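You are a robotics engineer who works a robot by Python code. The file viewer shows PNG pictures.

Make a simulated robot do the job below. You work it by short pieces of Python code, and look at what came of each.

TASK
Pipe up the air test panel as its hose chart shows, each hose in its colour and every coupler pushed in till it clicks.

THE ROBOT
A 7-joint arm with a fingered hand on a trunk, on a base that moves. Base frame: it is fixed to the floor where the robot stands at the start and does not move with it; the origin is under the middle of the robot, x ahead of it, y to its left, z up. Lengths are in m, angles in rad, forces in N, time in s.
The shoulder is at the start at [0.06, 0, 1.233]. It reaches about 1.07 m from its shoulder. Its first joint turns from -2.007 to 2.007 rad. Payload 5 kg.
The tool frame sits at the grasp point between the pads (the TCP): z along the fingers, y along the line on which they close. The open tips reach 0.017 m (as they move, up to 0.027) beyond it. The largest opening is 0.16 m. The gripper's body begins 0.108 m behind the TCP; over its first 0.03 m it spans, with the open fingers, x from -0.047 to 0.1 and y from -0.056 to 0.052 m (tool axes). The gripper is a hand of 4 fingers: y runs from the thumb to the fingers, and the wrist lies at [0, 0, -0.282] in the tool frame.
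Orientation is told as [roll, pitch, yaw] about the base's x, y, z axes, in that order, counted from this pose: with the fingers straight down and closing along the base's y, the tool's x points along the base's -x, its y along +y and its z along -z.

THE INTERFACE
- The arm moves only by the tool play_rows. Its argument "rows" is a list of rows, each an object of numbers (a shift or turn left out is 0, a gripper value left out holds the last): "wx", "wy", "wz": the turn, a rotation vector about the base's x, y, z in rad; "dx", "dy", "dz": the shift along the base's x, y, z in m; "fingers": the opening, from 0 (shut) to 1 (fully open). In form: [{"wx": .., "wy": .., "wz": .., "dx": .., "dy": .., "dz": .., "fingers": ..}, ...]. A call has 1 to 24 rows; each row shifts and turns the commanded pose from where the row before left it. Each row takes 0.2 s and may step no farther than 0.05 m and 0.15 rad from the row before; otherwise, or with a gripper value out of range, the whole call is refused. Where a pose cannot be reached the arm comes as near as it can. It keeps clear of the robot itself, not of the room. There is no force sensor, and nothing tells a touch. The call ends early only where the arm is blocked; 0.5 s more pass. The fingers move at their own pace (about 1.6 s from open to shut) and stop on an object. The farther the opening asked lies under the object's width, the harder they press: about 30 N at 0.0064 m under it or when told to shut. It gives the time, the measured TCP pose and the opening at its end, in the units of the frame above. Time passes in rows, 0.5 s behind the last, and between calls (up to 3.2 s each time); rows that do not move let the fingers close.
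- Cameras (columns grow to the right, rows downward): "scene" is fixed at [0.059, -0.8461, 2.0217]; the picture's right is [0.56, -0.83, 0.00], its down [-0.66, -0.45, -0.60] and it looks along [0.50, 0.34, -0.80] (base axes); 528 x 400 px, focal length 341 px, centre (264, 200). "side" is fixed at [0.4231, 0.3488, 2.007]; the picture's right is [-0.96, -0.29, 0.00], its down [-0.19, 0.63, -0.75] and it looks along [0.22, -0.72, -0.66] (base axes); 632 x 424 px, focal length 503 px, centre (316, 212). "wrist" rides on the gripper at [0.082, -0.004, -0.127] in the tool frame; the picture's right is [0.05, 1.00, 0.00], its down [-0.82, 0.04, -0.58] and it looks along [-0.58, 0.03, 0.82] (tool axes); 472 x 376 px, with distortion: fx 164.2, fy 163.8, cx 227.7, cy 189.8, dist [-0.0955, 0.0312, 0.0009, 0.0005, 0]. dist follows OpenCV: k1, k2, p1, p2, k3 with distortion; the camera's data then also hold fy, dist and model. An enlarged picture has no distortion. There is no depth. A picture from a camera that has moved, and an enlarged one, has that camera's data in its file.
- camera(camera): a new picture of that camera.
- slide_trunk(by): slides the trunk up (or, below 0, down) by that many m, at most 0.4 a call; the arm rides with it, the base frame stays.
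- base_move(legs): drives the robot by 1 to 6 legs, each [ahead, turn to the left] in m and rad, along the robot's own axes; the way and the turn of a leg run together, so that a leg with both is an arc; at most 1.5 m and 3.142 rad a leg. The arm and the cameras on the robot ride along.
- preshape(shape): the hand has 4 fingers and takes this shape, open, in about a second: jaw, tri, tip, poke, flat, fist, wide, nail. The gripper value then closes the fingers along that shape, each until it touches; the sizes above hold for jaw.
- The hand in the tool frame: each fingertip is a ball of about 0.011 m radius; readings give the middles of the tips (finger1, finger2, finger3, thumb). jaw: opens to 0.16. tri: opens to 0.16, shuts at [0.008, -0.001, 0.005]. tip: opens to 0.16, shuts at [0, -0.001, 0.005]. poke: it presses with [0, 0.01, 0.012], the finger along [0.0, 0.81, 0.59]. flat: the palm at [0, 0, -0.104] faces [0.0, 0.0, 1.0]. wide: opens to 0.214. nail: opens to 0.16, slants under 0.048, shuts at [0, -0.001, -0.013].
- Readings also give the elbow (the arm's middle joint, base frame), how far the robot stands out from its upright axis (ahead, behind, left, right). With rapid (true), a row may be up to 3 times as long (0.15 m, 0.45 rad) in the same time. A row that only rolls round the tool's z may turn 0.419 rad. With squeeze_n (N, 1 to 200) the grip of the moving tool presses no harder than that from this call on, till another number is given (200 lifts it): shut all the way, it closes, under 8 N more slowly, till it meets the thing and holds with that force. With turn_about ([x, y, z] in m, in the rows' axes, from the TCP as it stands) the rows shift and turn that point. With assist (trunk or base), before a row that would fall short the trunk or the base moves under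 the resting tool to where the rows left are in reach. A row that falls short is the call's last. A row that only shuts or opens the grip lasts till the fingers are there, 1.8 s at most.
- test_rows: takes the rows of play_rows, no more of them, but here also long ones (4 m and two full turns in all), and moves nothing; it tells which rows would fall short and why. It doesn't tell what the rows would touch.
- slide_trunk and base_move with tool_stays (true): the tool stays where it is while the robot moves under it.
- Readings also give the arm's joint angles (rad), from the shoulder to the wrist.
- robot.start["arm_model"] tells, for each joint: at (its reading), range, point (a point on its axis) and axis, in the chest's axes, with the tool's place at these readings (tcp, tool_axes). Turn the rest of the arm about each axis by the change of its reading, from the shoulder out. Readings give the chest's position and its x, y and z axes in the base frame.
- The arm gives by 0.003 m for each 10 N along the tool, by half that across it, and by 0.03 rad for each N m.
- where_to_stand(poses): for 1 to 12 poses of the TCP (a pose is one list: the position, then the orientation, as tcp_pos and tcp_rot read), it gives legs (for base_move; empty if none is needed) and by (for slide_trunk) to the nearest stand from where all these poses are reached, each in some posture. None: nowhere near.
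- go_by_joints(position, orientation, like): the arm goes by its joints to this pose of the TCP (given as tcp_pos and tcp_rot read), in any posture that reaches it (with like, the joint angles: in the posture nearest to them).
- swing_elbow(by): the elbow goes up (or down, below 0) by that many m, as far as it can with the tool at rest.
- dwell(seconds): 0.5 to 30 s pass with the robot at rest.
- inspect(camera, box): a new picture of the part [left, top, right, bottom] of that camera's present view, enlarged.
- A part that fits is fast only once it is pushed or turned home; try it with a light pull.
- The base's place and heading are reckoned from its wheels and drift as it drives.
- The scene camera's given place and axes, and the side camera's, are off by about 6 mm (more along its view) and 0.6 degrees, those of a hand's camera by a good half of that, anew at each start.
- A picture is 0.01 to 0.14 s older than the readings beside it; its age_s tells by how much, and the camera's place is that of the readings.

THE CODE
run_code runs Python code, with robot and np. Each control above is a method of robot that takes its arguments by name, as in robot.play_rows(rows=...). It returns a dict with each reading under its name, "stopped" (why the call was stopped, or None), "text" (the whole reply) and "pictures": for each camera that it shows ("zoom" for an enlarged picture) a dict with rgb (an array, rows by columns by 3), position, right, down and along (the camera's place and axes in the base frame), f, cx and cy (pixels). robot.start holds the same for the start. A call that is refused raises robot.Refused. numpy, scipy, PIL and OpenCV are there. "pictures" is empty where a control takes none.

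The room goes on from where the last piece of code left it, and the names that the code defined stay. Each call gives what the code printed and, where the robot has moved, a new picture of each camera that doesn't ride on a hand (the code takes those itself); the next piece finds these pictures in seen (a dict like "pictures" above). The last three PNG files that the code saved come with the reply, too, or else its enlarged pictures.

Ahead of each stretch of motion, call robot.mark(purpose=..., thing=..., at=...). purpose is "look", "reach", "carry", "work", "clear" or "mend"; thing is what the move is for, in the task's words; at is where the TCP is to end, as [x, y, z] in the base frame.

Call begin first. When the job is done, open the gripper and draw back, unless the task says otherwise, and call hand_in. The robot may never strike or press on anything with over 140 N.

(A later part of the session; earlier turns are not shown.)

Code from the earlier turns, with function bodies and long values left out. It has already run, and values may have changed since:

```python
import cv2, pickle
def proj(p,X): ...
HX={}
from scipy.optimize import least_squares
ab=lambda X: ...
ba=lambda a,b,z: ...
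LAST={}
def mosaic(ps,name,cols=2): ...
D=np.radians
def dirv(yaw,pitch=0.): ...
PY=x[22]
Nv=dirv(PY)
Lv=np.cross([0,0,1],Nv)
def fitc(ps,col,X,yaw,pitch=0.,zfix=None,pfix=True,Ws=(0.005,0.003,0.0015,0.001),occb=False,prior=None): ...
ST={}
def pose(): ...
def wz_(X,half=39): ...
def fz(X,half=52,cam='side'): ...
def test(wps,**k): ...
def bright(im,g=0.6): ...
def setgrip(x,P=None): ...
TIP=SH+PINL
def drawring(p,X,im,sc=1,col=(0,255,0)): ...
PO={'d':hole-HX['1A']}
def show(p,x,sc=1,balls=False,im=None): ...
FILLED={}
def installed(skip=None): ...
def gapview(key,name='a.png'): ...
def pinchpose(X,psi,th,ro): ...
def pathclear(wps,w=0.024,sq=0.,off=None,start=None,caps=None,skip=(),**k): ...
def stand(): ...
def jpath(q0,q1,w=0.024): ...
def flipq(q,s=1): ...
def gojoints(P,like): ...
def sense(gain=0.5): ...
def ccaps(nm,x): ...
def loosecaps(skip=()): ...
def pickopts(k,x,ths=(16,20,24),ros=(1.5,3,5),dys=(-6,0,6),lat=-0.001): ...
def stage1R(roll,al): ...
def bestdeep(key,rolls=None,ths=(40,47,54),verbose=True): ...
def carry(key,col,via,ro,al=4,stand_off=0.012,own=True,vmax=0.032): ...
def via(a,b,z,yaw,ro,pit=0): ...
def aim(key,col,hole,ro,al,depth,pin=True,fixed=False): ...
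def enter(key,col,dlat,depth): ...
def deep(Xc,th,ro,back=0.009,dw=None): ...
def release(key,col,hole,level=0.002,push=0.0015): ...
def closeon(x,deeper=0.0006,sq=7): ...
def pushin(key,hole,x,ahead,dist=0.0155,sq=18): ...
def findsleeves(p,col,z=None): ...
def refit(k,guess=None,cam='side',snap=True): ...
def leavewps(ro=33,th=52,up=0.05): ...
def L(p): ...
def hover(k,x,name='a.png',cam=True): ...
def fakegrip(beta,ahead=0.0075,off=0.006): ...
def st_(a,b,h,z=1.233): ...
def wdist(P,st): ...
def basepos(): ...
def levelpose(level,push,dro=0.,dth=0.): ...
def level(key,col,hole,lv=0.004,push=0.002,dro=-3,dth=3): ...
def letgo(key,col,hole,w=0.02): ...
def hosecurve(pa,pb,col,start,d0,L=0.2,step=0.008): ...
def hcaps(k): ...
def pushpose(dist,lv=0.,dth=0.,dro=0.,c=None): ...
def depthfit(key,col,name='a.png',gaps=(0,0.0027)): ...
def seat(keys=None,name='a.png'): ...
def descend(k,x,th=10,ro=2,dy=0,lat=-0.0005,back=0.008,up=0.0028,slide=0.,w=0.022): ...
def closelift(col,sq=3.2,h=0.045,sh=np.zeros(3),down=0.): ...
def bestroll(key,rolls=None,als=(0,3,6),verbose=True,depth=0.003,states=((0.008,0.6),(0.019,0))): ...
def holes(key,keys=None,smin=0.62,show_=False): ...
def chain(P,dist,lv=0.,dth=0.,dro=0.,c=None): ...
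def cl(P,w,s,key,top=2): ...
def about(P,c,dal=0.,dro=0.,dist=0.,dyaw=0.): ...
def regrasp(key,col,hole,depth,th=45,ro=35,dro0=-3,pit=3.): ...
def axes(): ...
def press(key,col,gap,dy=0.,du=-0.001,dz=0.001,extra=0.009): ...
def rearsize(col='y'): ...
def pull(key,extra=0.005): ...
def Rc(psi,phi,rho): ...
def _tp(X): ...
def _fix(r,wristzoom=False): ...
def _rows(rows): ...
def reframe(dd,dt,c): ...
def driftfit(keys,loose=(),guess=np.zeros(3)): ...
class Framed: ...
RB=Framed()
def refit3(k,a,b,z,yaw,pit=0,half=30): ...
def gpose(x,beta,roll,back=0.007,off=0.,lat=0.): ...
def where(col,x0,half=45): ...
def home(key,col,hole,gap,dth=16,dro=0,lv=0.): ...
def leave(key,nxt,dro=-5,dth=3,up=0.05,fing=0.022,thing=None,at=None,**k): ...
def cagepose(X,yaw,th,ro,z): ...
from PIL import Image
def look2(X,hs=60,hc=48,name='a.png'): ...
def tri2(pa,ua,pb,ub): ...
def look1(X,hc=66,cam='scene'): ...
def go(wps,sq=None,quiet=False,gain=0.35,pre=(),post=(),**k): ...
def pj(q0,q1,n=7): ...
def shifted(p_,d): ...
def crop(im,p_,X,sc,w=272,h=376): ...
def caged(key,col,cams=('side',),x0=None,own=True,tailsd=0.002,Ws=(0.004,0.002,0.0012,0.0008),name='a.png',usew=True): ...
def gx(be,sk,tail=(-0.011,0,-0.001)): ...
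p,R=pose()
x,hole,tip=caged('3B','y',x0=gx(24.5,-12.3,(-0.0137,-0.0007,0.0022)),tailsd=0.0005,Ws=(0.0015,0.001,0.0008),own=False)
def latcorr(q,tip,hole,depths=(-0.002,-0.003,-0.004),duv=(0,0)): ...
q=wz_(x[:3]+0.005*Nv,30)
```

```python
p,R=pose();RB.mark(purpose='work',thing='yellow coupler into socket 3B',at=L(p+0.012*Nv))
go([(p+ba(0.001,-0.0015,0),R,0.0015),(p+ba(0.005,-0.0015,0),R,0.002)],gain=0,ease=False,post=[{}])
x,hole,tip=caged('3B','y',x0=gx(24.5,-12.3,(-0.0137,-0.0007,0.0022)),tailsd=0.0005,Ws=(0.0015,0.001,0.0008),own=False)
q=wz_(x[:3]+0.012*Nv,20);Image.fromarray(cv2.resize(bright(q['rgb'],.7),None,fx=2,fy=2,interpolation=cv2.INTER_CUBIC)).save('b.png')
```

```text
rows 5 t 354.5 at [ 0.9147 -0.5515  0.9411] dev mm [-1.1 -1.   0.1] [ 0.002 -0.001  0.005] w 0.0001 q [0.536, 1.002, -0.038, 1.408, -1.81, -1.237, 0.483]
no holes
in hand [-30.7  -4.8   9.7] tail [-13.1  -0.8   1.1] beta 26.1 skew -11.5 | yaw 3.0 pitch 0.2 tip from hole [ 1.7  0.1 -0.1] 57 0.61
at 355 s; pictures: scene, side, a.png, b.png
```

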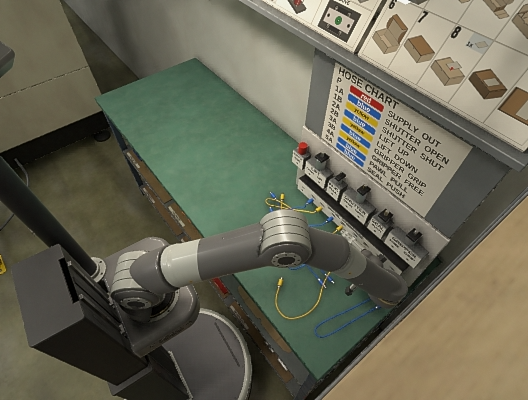

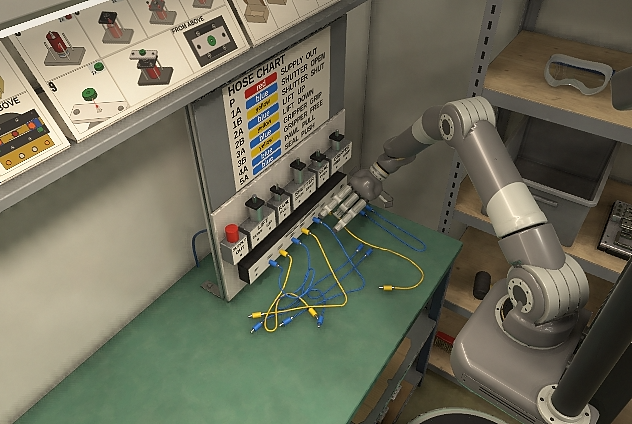

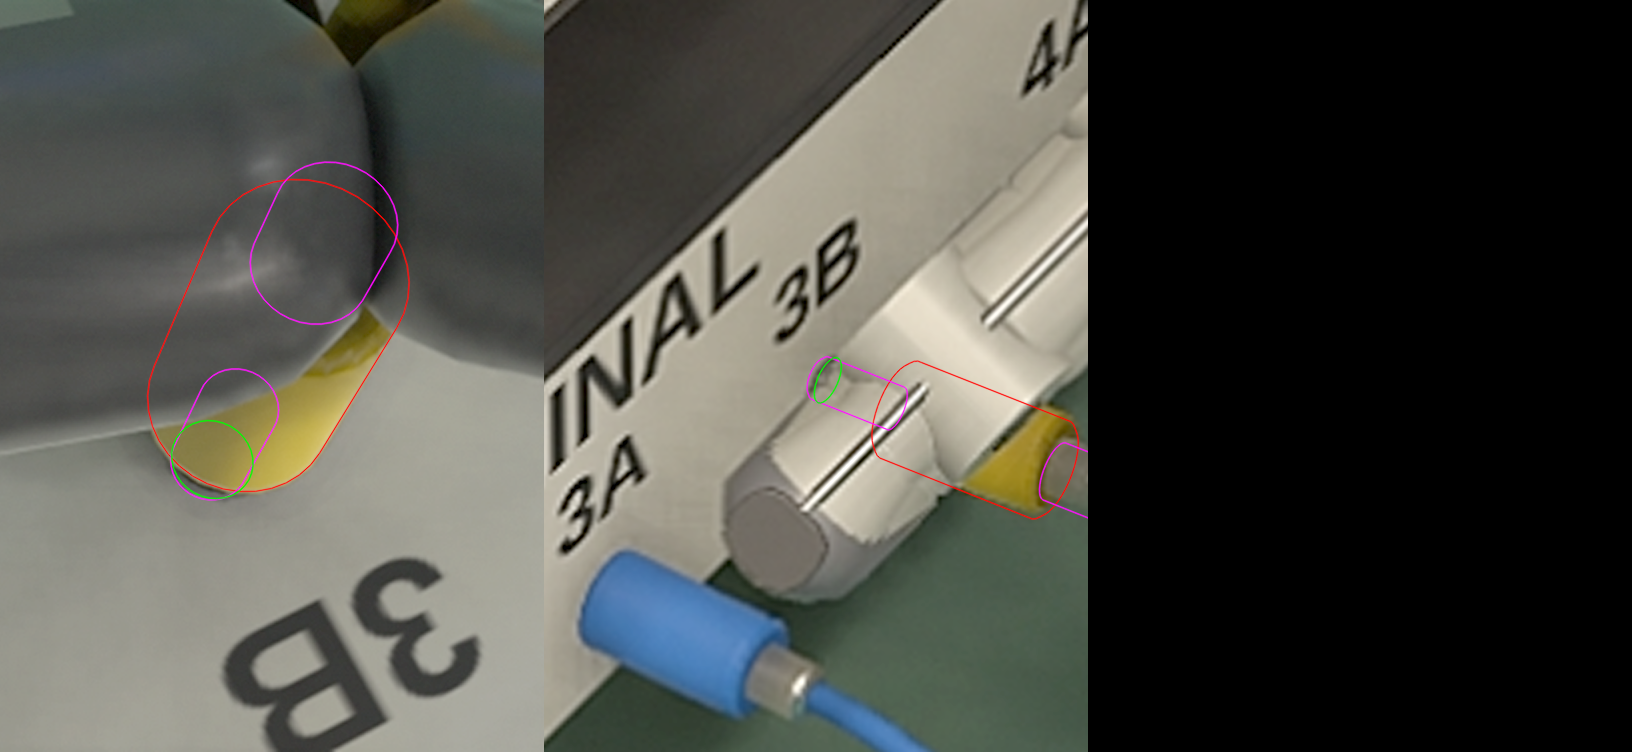

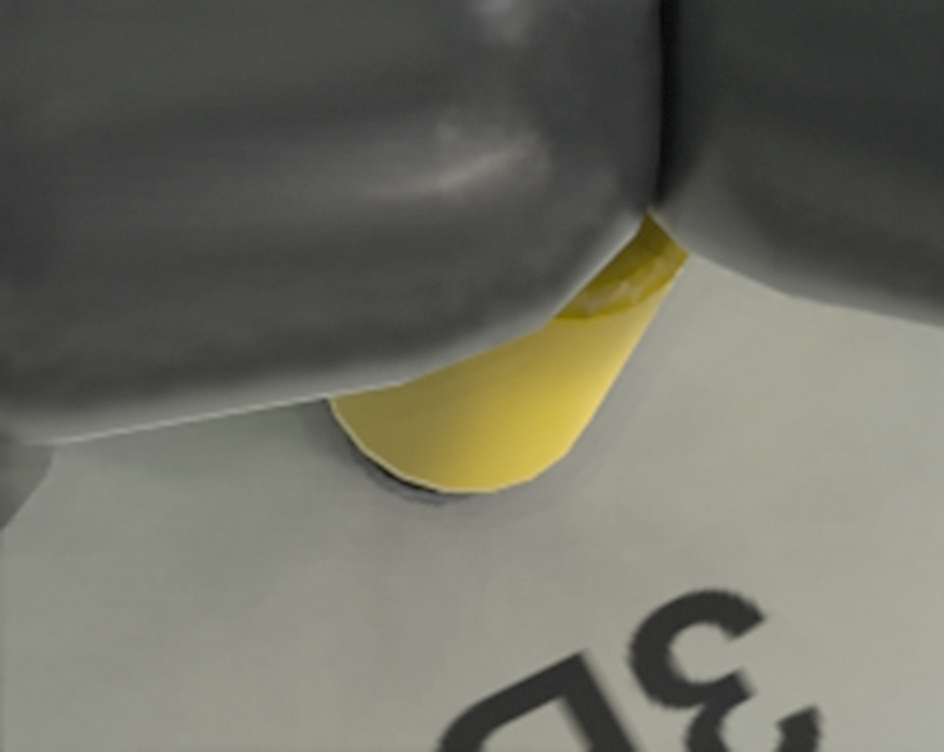

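```python
p,R=pose()
go([(p+ba(0.008,0,0),R,0.003)],gain=0,ease=False,post=[{}])
x,hole,tip=caged('3B','y',x0=gx(25,-12,(-0.013,-0.0007,0.0015)),tailsd=0.002,Ws=(0.002,0.0015,0.001,0.0008),own=False)
gapview('3B','b.png')
```

```text
rows 4 t 355.6 at [ 0.9227 -0.5515  0.9411] dev mm [-4.1 -1.1  0.5] [ 0.001 -0.002  0.004] w 0.0001 q [0.531, 1.014, -0.037, 1.384, -1.812, -1.243, 0.499]
no holes
in hand [-29.1  -5.2   9.2] tail [-11.1  -5.6   0.5] beta 25.7 skew 1.2 | yaw 13.6 pitch 7.3 tip from hole [7.2 3.9 2.3] 30 0.51
at 356 s; pictures: scene, side, a.png, b.png
```

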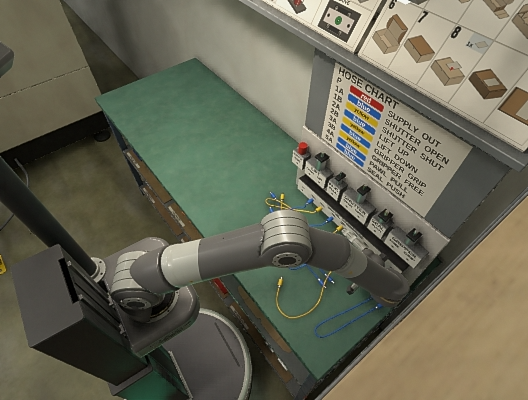

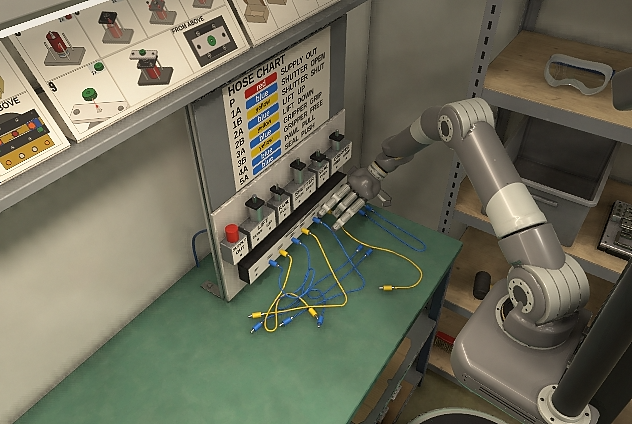

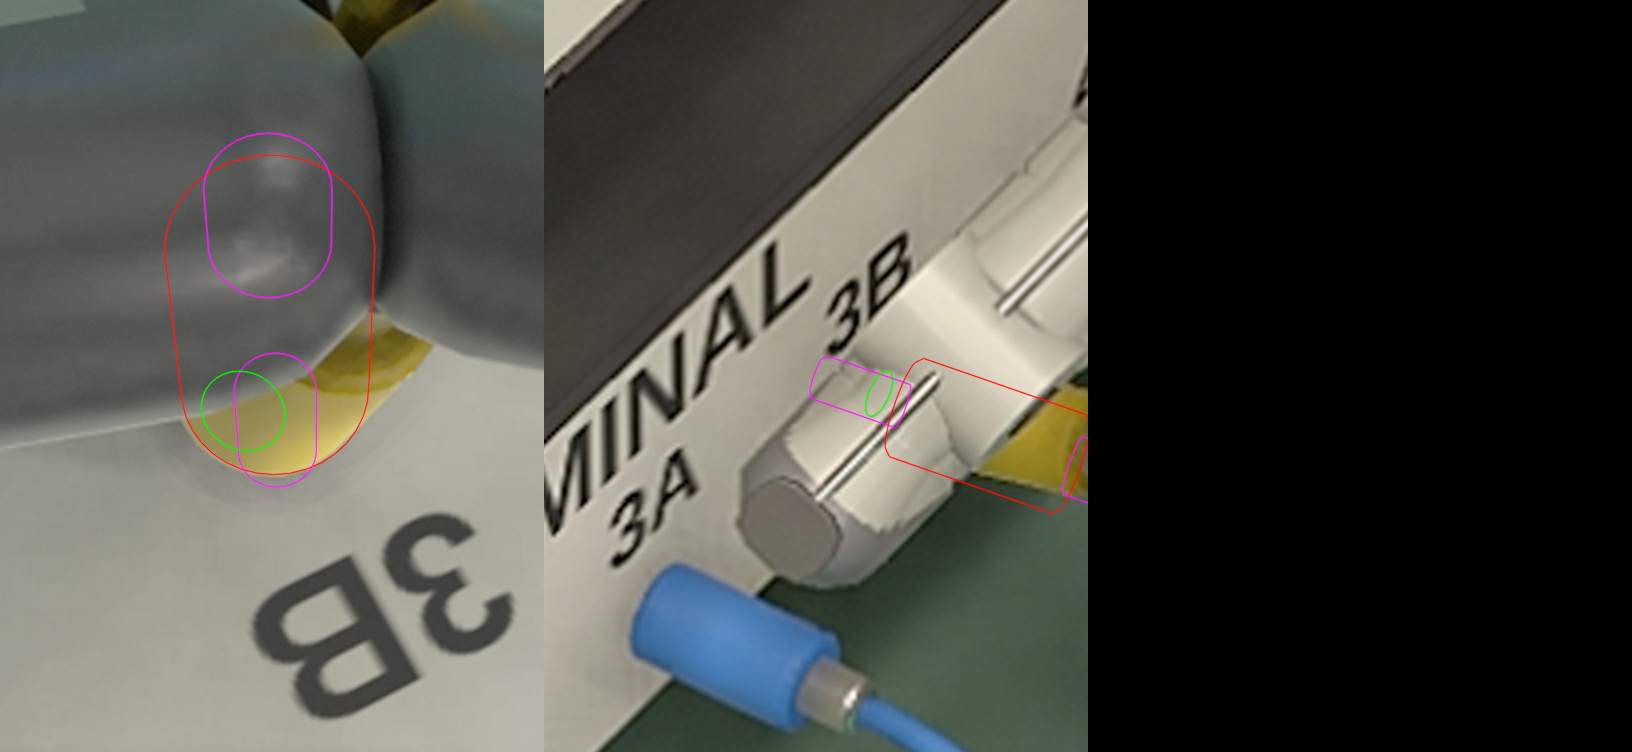

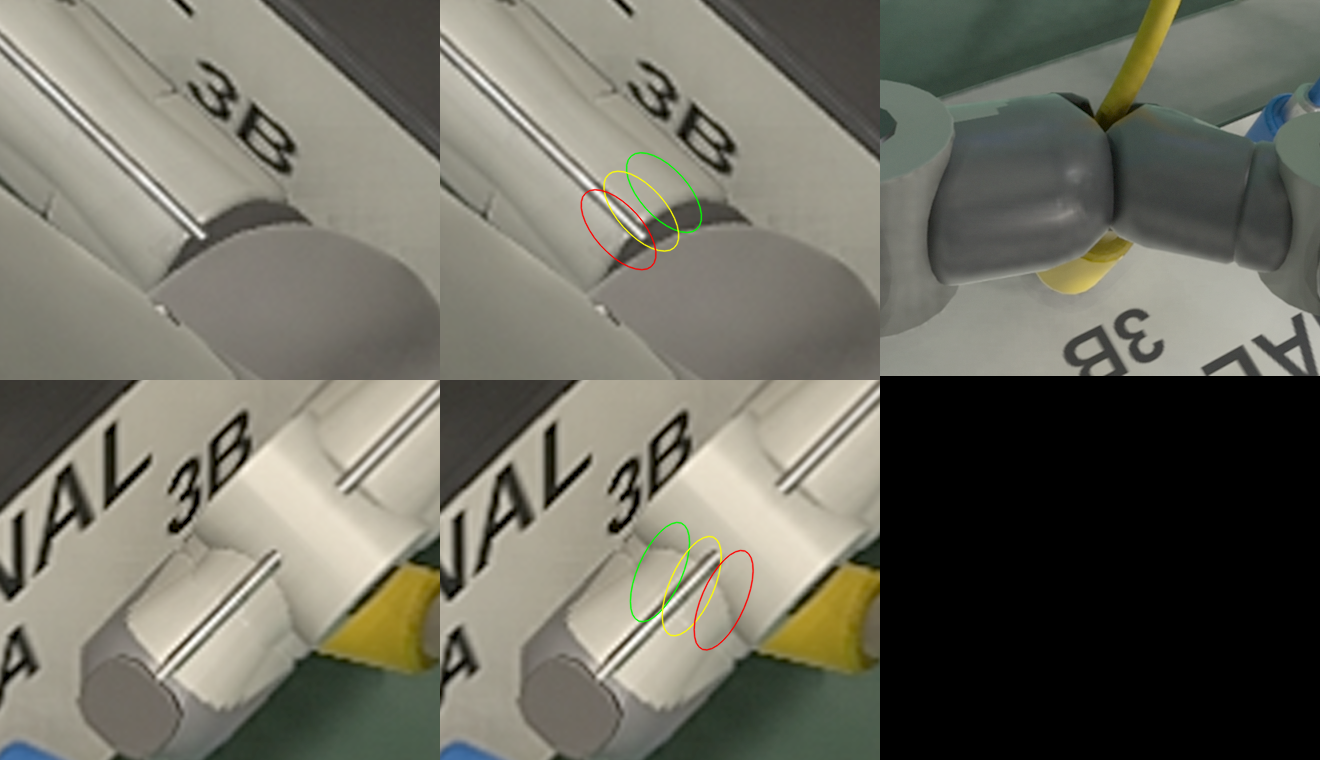

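```python
def inhole(key,col,hole,cams=('side',),inits=((0.002,-10,-5),(0.005,-5,-3),(0.008,0,0)),name='a.png',Ws=(0.003,0.002,0.0012,0.0008)):
    p,R=pose();q=wz_(hole-0.014*Nv,30);ps=[shifted(fz(hole-0.016*Nv,52 if c=='side' else 44,c),PO['d']) for c in cams];res=[]
    def pr(y):
        d=dirv(y[3],y[4]);m=y[:3]+d*((hole-y[:3])@Nv)/(d@Nv)-hole;return np.array([m@Lv,m[2]])/0.0003
    for dp,yw,pt in inits:
        d=dirv(PY+D(yw),D(pt));X=hole+(dp-TIP)*d
        try: x,n,e=fitc([q]+ps,col,X,PY+D(yw),D(pt),occb=True,pfix=False,prior=pr,Ws=Ws)
        except ValueError: continue
        d=dirv(x[3],x[4]);dp=(x[:3]+TIP*d-hole)@Nv;pm,Rm=ST['meas']
        print('depth',round(1000*dp,1),'yaw',round(np.degrees(x[3]-PY),1),'pitch',round(np.degrees(x[4]),1),'tail in hand',np.round(1000*Rm.T@(x[:3]-0.02*d-pm),1),n,round(e,2));res.append((n/(e+0.3),x,dp))
    _,x,dp=max(res,key=lambda t:t[0])
    ims=[crop(drawring(q,hole,bright(show(q,x,2),.6),2),q,x[:3],2)]+[crop(drawring(s,hole,bright(show(s,x,4),.7),4),s,x[:3],4) for s in ps]
    mosaic(ims,name,3);return x,dp
x,dp=inhole('3B','y',hole)
```

```text
depth 7.9 yaw -1.3 pitch 4.4 tail in hand [-14.1   1.    6.1] 30 0.43
depth 7.3 yaw -0.5 pitch -0.9 tail in hand [-14.9   2.2   3.4] 37 0.38
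depth 7.5 yaw 2.6 pitch 1.2 tail in hand [-14.6   0.4   3.4] 34 0.43
at 356 s; pictures: a.png
```

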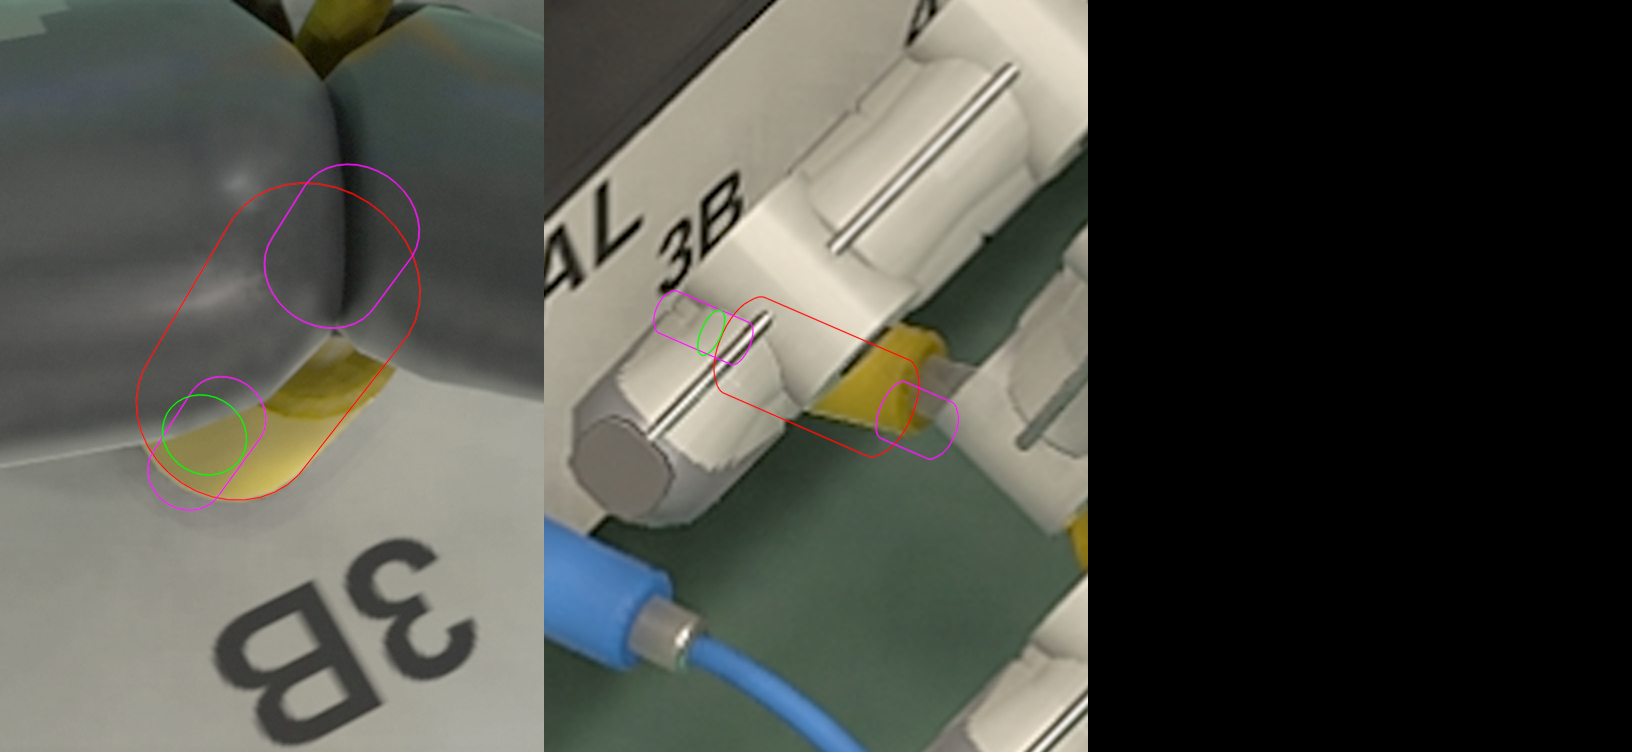

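```python
x,dp=inhole('3B','y',hole,inits=((0.001,0,-13),(0.002,-4,-10),(0.003,3,-15),(0.0,-3,-12)),Ws=(0.002,0.0012,0.0008))
```

```text
depth 4.2 yaw 6.3 pitch -6.5 tail in hand [-14.4   0.7  -2.8] 64 0.81
depth 3.9 yaw 6.0 pitch -5.5 tail in hand [-13.8   0.8  -2.7] 64 0.53
depth 4.2 yaw 6.4 pitch -7.0 tail in hand [-14.5   0.8  -3. ] 63 0.66
depth 4.3 yaw 8.6 pitch -6.3 tail in hand [-14.7  -0.1  -3.3] 65 0.5
at 356 s; pictures: a.png
```

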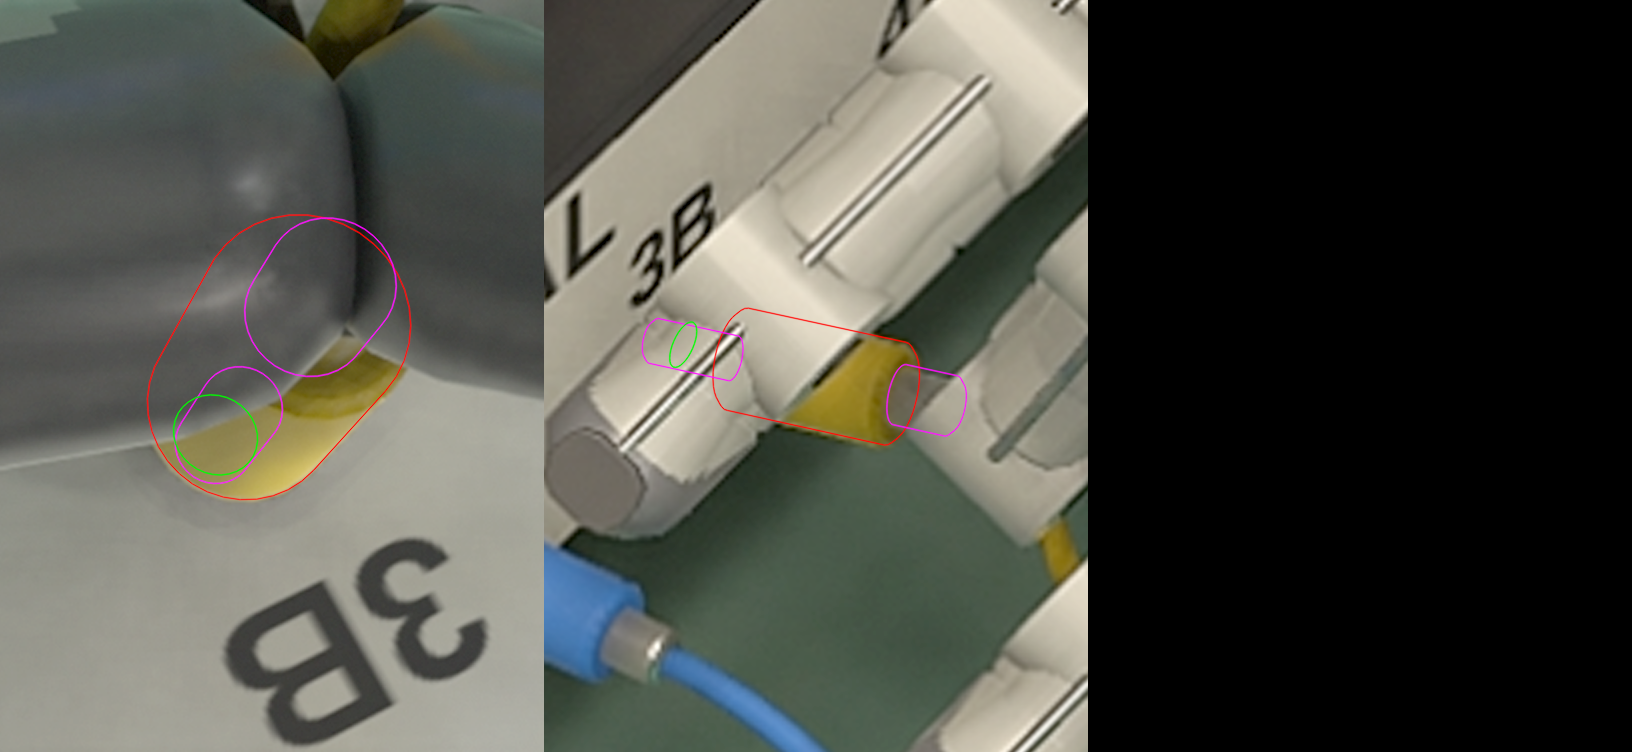

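```python
p,R=pose();d=dirv(x[3],x[4]);off=(x[:3]-0.02*d)-hole;off-=Nv*(off@Nv);print(np.round(1000*ab(off),1))
go([(p-0.9*off+0.002*Nv,R,0.002)],gain=0,ease=False,post=[{}])
x,dp=inhole('3B','y',hole,inits=((0.004,5,-5),(0.006,2,-2),(0.008,0,0),(0.008,-3,3)),Ws=(0.002,0.0012,0.0008))
```

```text
[-0.  -5.3  4.5]
rows 5 t 356.7 at [ 0.9247 -0.5467  0.937 ] dev mm [-3.1 -0.6  0.8] [ 0.    -0.002  0.006] w 0.0001 q [0.522, 1.019, -0.037, 1.386, -1.808, -1.232, 0.492]
depth 6.5 yaw -1.1 pitch -2.1 tail in hand [-13.7   1.9  -3.6] 70 0.47
depth 6.4 yaw -3.4 pitch -1.3 tail in hand [-13.4   2.6  -2.7] 69 0.47
depth 6.8 yaw -1.1 pitch -2.1 tail in hand [-13.9   1.9  -3.4] 69 0.49
depth 6.5 yaw -1.5 pitch 2.0 tail in hand [-12.7   0.9  -2. ] 63 0.48
at 357 s; pictures: scene, side, a.png
```

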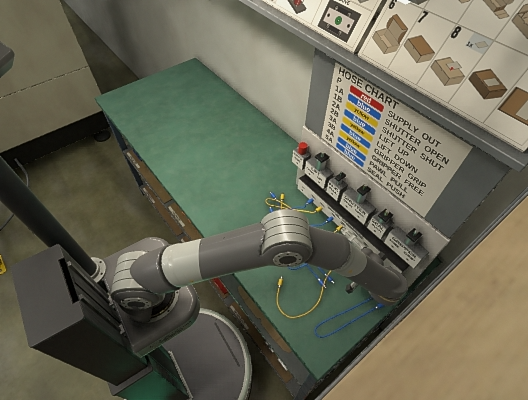

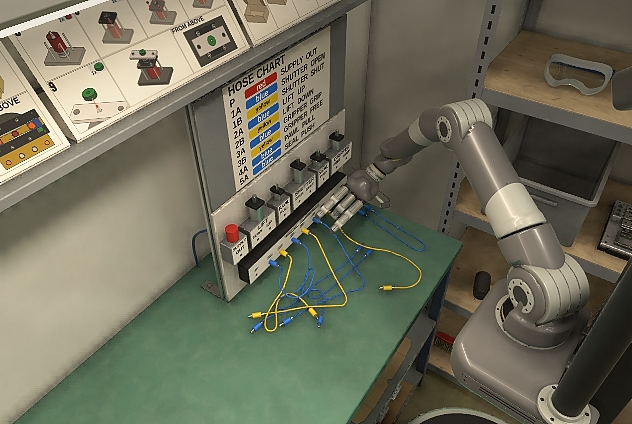

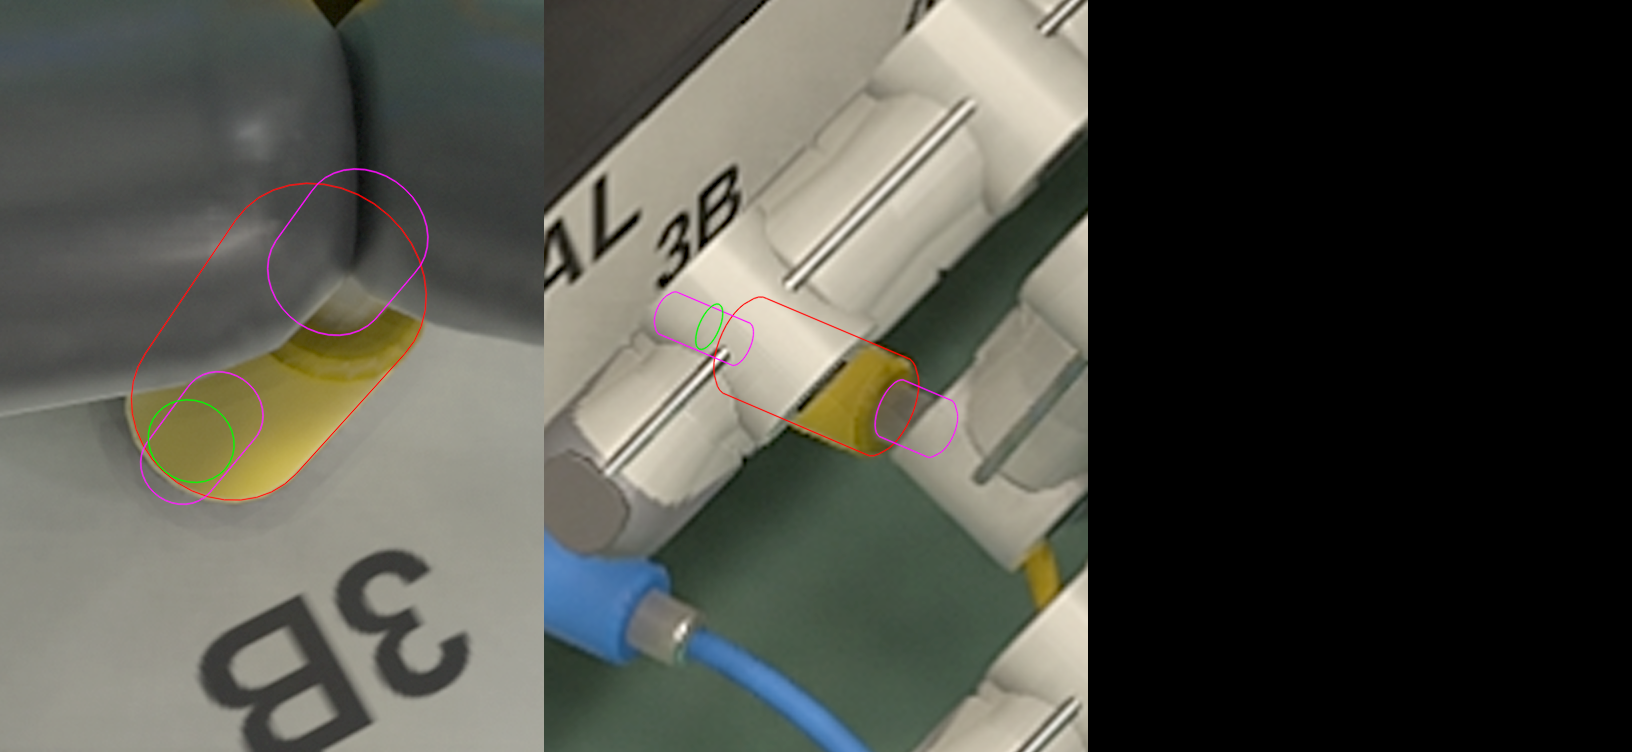

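```python
p,R=pose()
go([(p+ba(0.011,-0.0003,-0.0003),R,0.003)],gain=0,ease=False,post=[{}]);print(LAST['fingertips'])
x,dp=inhole('3B','y',hole,inits=((0.008,0,-2),(0.010,0,-2),(0.012,0,0)),Ws=(0.002,0.0012,0.0008));gapview('3B','b.png')
```

```text
rows 5 t 357.9 at [ 0.9357 -0.547   0.9367] dev mm [-4.7 -1.  -1.1] [ 0.001 -0.001  0.006] w 0.0001 q [0.517, 1.04, -0.037, 1.347, -1.812, -1.241, 0.517]
[[0.0302, 0.0936, 0.005], [0.0001, 0.0082, -0.0104], [-0.0299, 0.0949, 0.0042], [0.0005, -0.01, -0.0132]]
depth 13.6 yaw 0.3 pitch 8.7 tail in hand [-11.    1.2  -3. ] 68 0.42
depth 15.0 yaw 3.3 pitch 3.2 tail in hand [-13.    1.3  -4.7] 65 0.56
depth 14.2 yaw 7.1 pitch 12.5 tail in hand [-11.4  -2.9  -2.5] 58 0.37
at 358 s; pictures: scene, side, a.png, b.png
```

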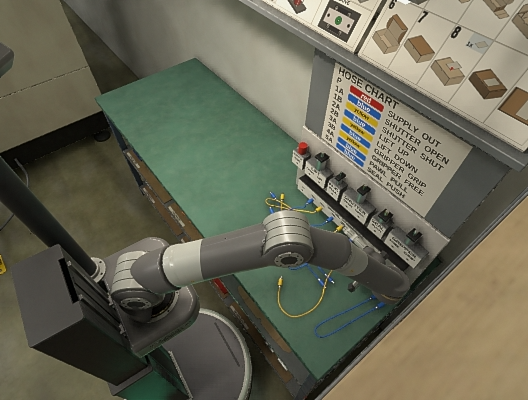

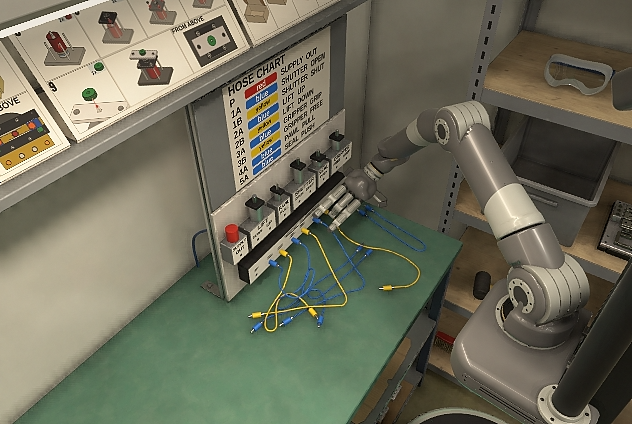

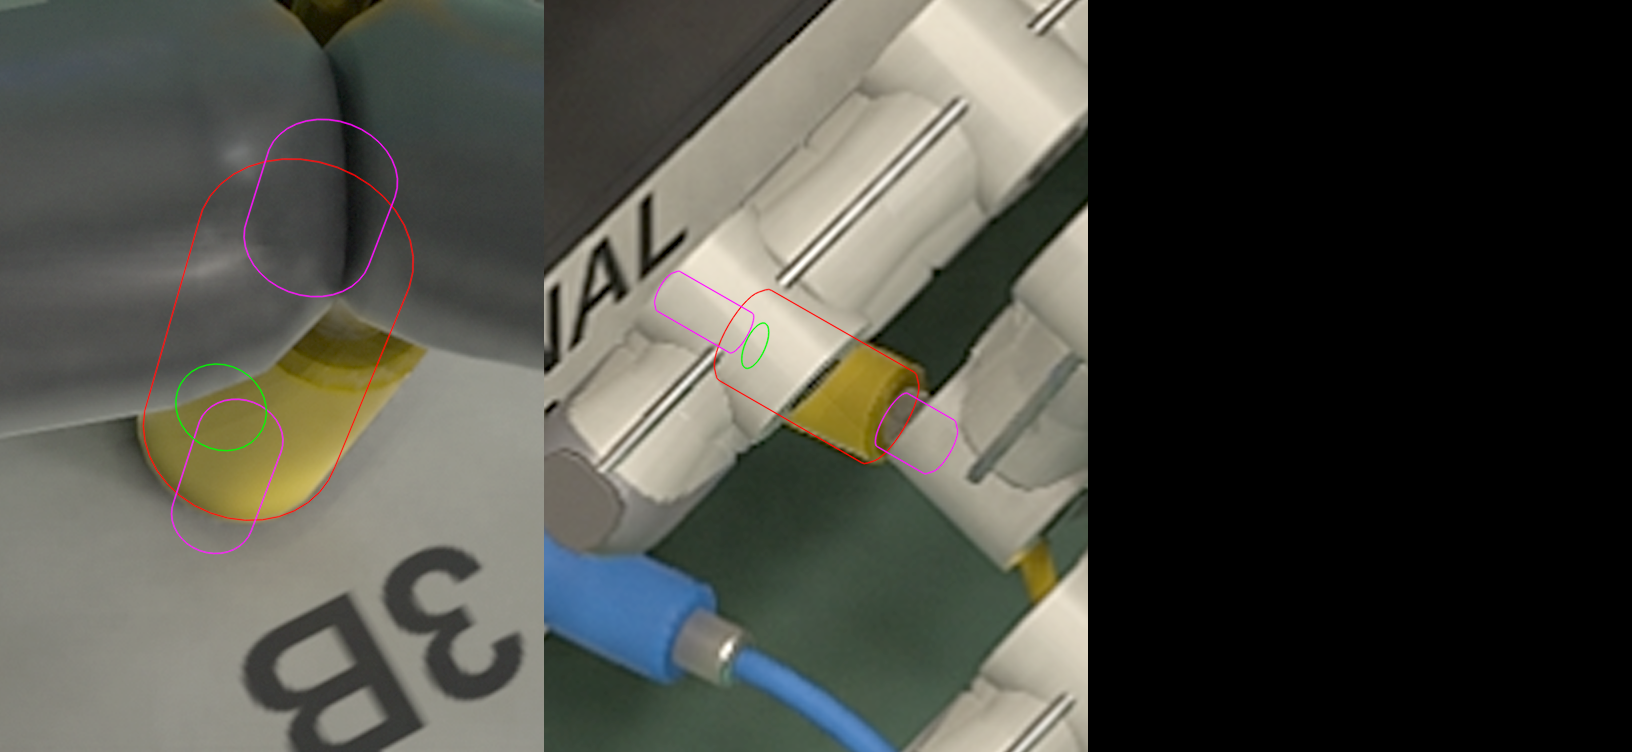

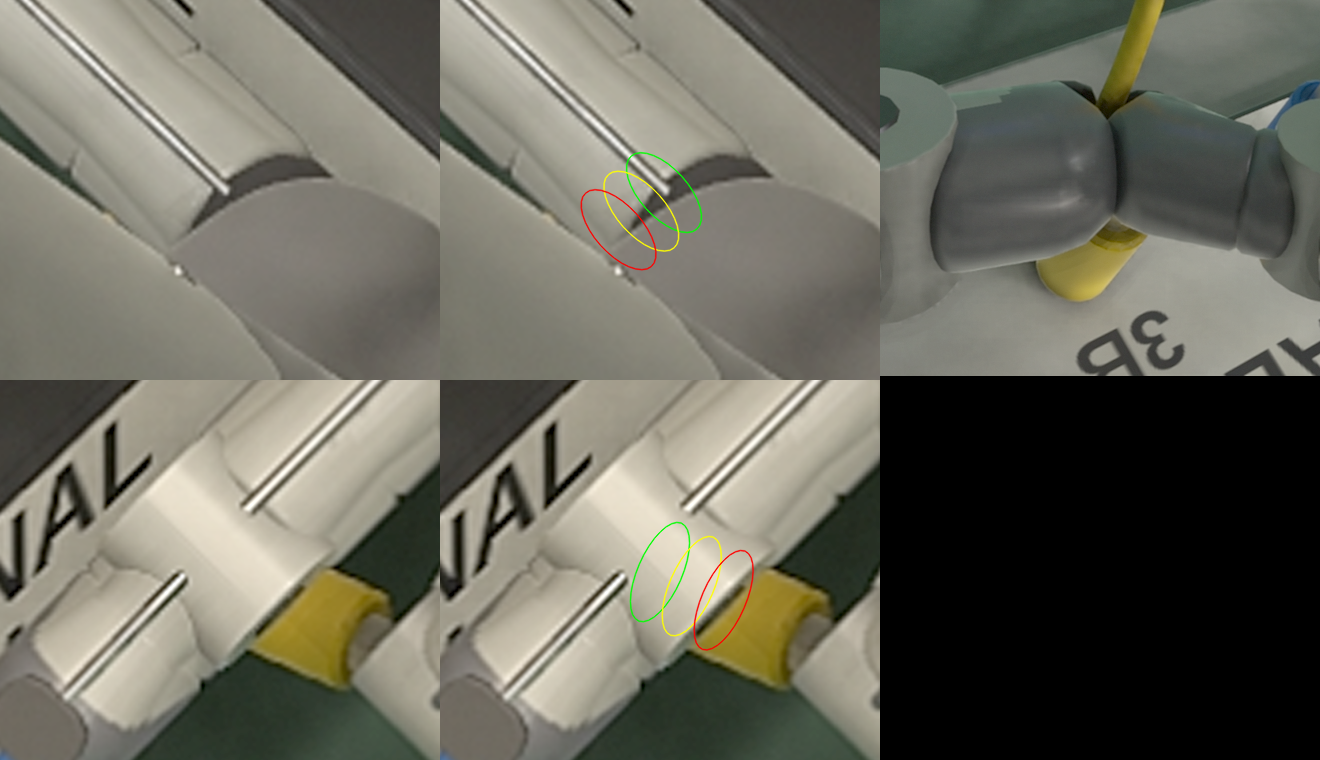

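```python
def sidegap(key,col,cam='side',sc=4):
    X=HX[key]-0.012*Nv;p_=fz(X,52 if cam=='side' else 44,cam);pr=lambda y:np.r_[((y[:3]-X)@Lv)/0.0004,(y[2]-X[2])/0.0004,(y[3]-PY)/0.01,y[4]/0.01]
    x,n,e=fitc([p_],col,X,PY,0,pfix=False,prior=pr,Ws=(0.003,0.0015,0.001));print(key,cam,'gap',round(-1000*float((x[:3]-X)@Nv),1),n,round(e,2))
    return crop(bright(show(p_,np.r_[X,PY,0],sc),.7),p_,X,sc)
i0=sidegap('3B','y');pull('3B',0.004);i1=sidegap('3B','y');mosaic([i0,i1],'b.png',2)
```

```text
3B side gap -1.7 33 0.59
rows 4 t 359.1 at [ 0.927  -0.547   0.9367] dev mm [-1.8  0.4  0.5] [ 0.001 -0.002  0.006] w 0.0001 q [0.518, 1.023, -0.037, 1.379, -1.806, -1.232, 0.496]
3B side gap -0.7 25 0.79
at 359 s; pictures: scene, side, a.png, b.png
```

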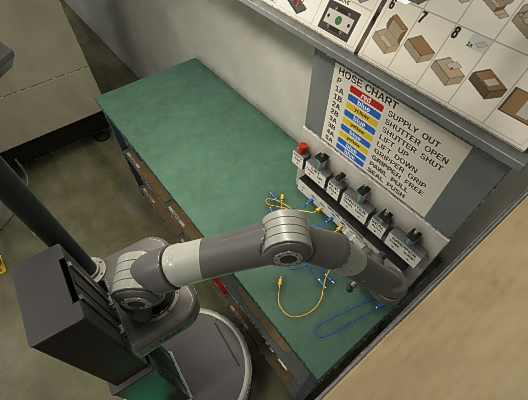

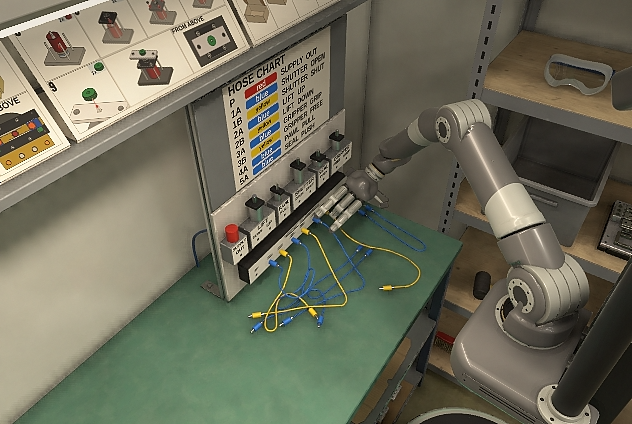

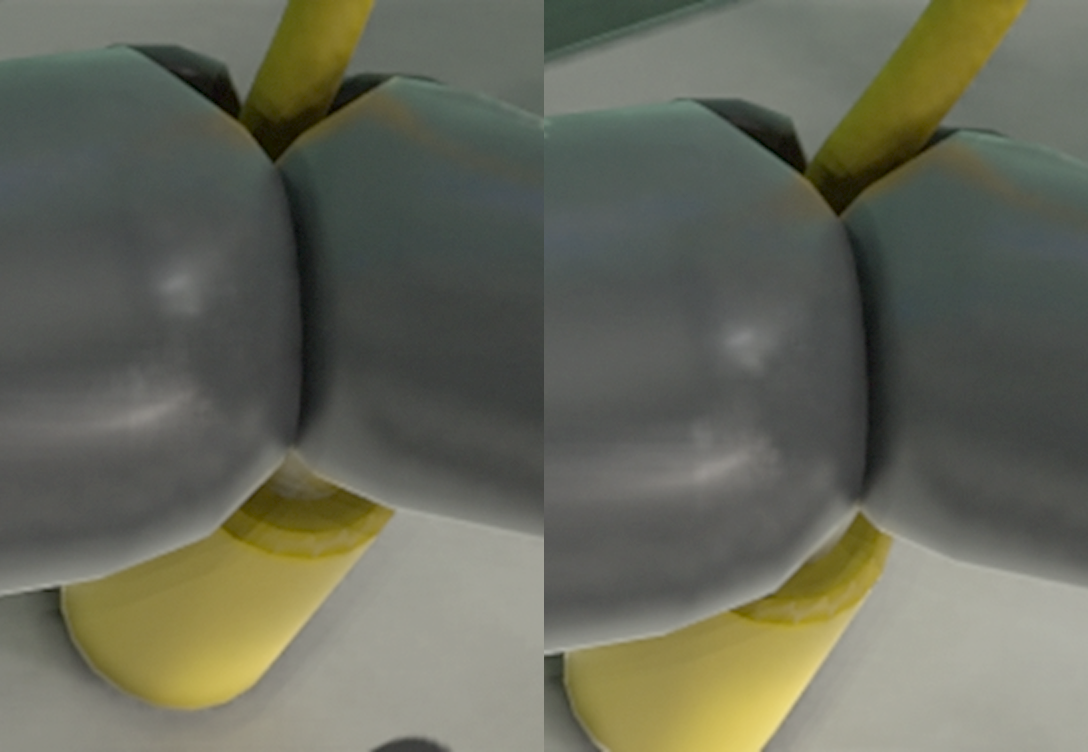

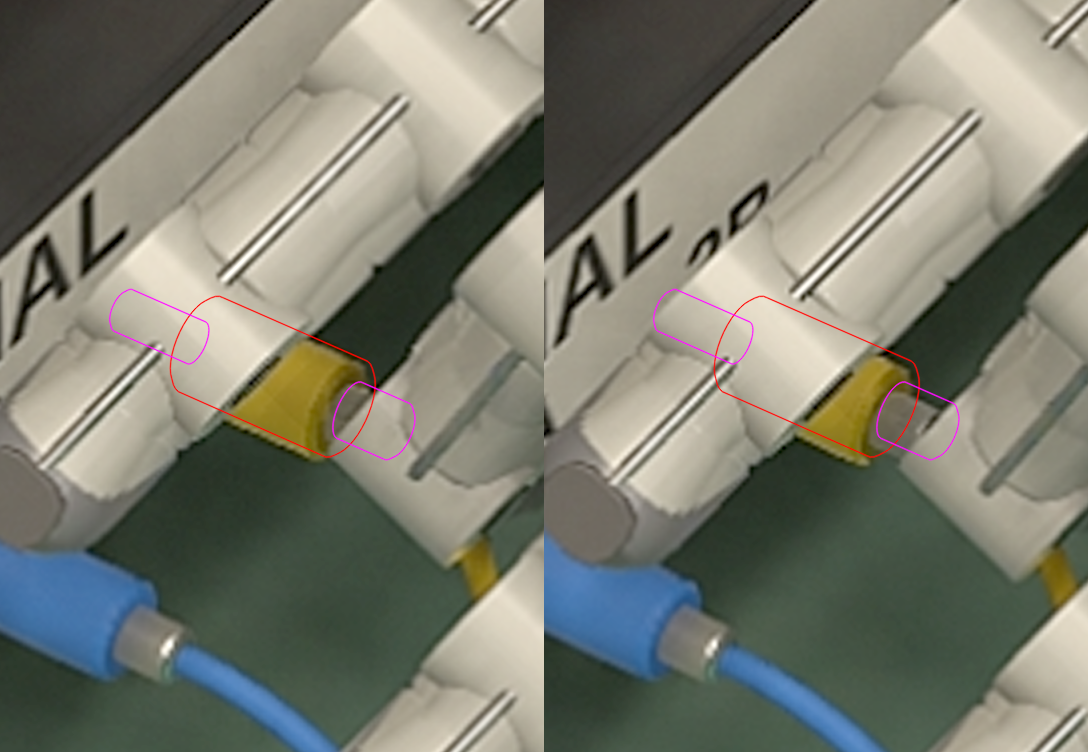

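```python
p,R=pose();go([(p-0.005*Nv,R,0.003)],gain=0,ease=False,post=[{}]);i1=sidegap('3B','y');q=wz_(hole-0.012*Nv,30)
mosaic([i1,crop(bright(cv2.resize(q['rgb'],None,fx=2,fy=2,interpolation=cv2.INTER_CUBIC),.6),q,hole-0.012*Nv,2)],'a.png',2)
```

```text
rows 3 t 360.1 at [ 0.922  -0.547   0.9367] dev mm [ 0.3 -0.5  0.6] [ 0.001 -0.002  0.003] w 0.0001 q [0.522, 1.019, -0.038, 1.388, -1.805, -1.23, 0.489]
3B side gap 0.3 20 0.79
at 360 s; pictures: scene, side, a.png
```

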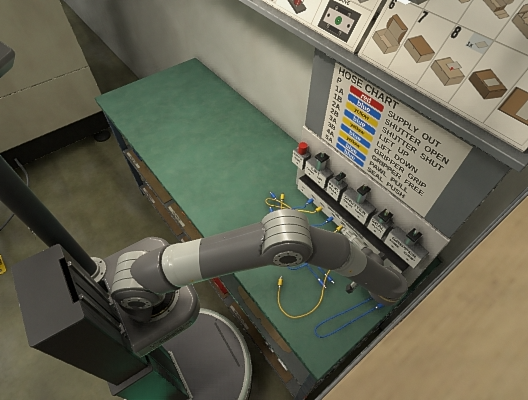

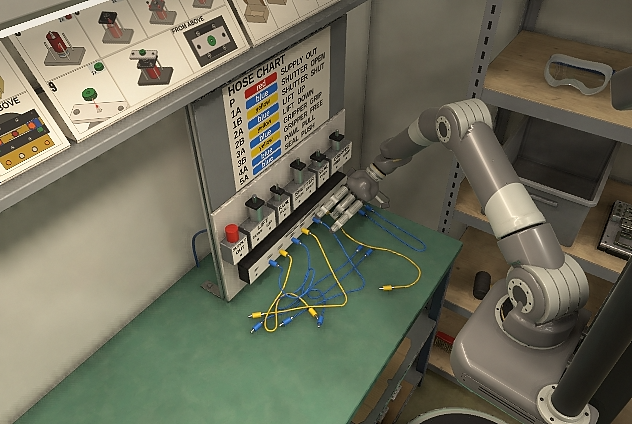

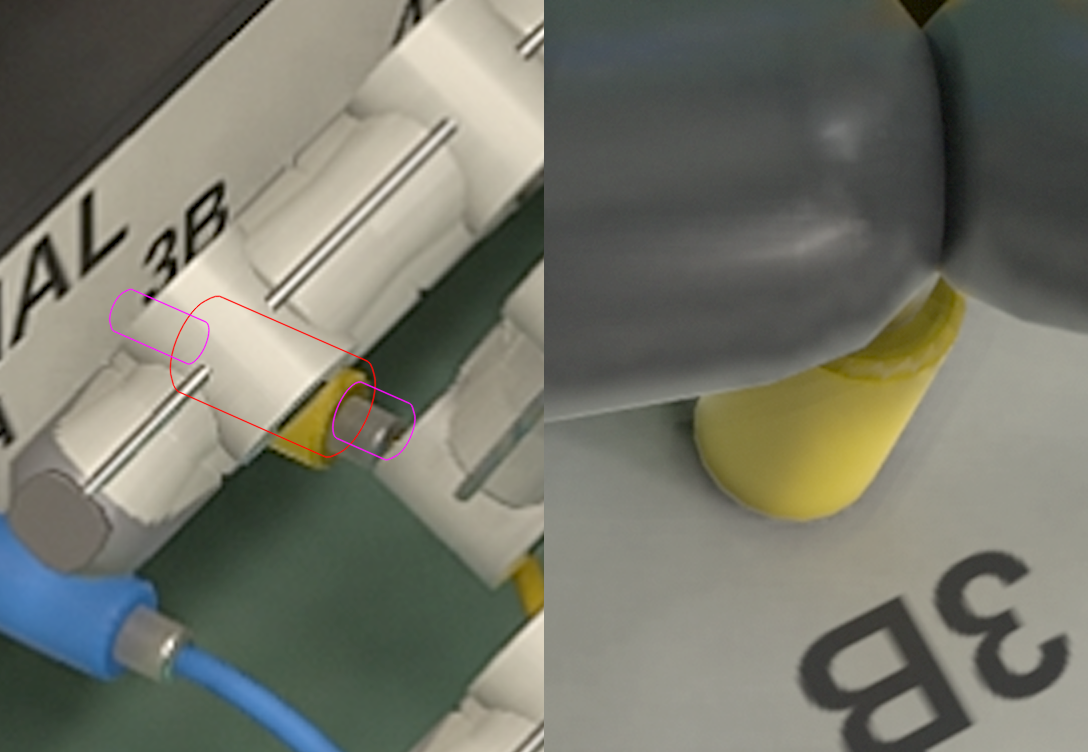

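```python
FILLED['3B']='y';PO['d']=ba(0.0013,0.0007,-0.0018)
def uncage(key,nxt,fing=0.018,**k):
    p,R=pose();P1=(p-0.022*R[:,2]-0.002*Nv,R,0.012);RB.mark(purpose='clear',thing='hose in socket '+key,at=L(nxt[-1][0]))
    pathclear([P1]+list(nxt),w=fing,caps=installed(key));r=test([P1]+list(nxt),**k)
    if 'every row' not in r['text']: return False
    return go([P1]+list(nxt),pre=[dict(fingers=fing/0.16,dx=float(0.001*Nv[0]),dy=float(0.001*Nv[1])),dict(dx=float(-0.001*Nv[0]),dy=float(-0.001*Nv[1]))],fing=fing,sq=30,**k)
uncage('3B',[pinchpose(ba(0.86,-0.55,1.02),0,30,20)])
seat(['3B'],'c.png');look2(ba(0.80,-0.54,0.88),52,44)
```

```text
clear 13 [(29.3, 0, 'thumb', 'terminal'), (38.6, 0, 'finger', '3A'), (46.4, 0, 'palm', 'gripper'), (59.9, 4, 'front', 'shutter')]
6 rows: every row is in reach
rows 8 t 362.2 at [ 0.8664 -0.5439  1.009 ] dev mm [-1.2  0.5 -1.6] [ 0.001 -0.002 -0.   ] w 0.019 q [0.391, 0.623, -0.152, 1.873, -1.777, -0.833, 0.363]
3B [(0.1, 54, 0.63), None, (0.1, 54, 0.63)]
at 362 s; pictures: scene, side, c.png, a.png, b.png
```

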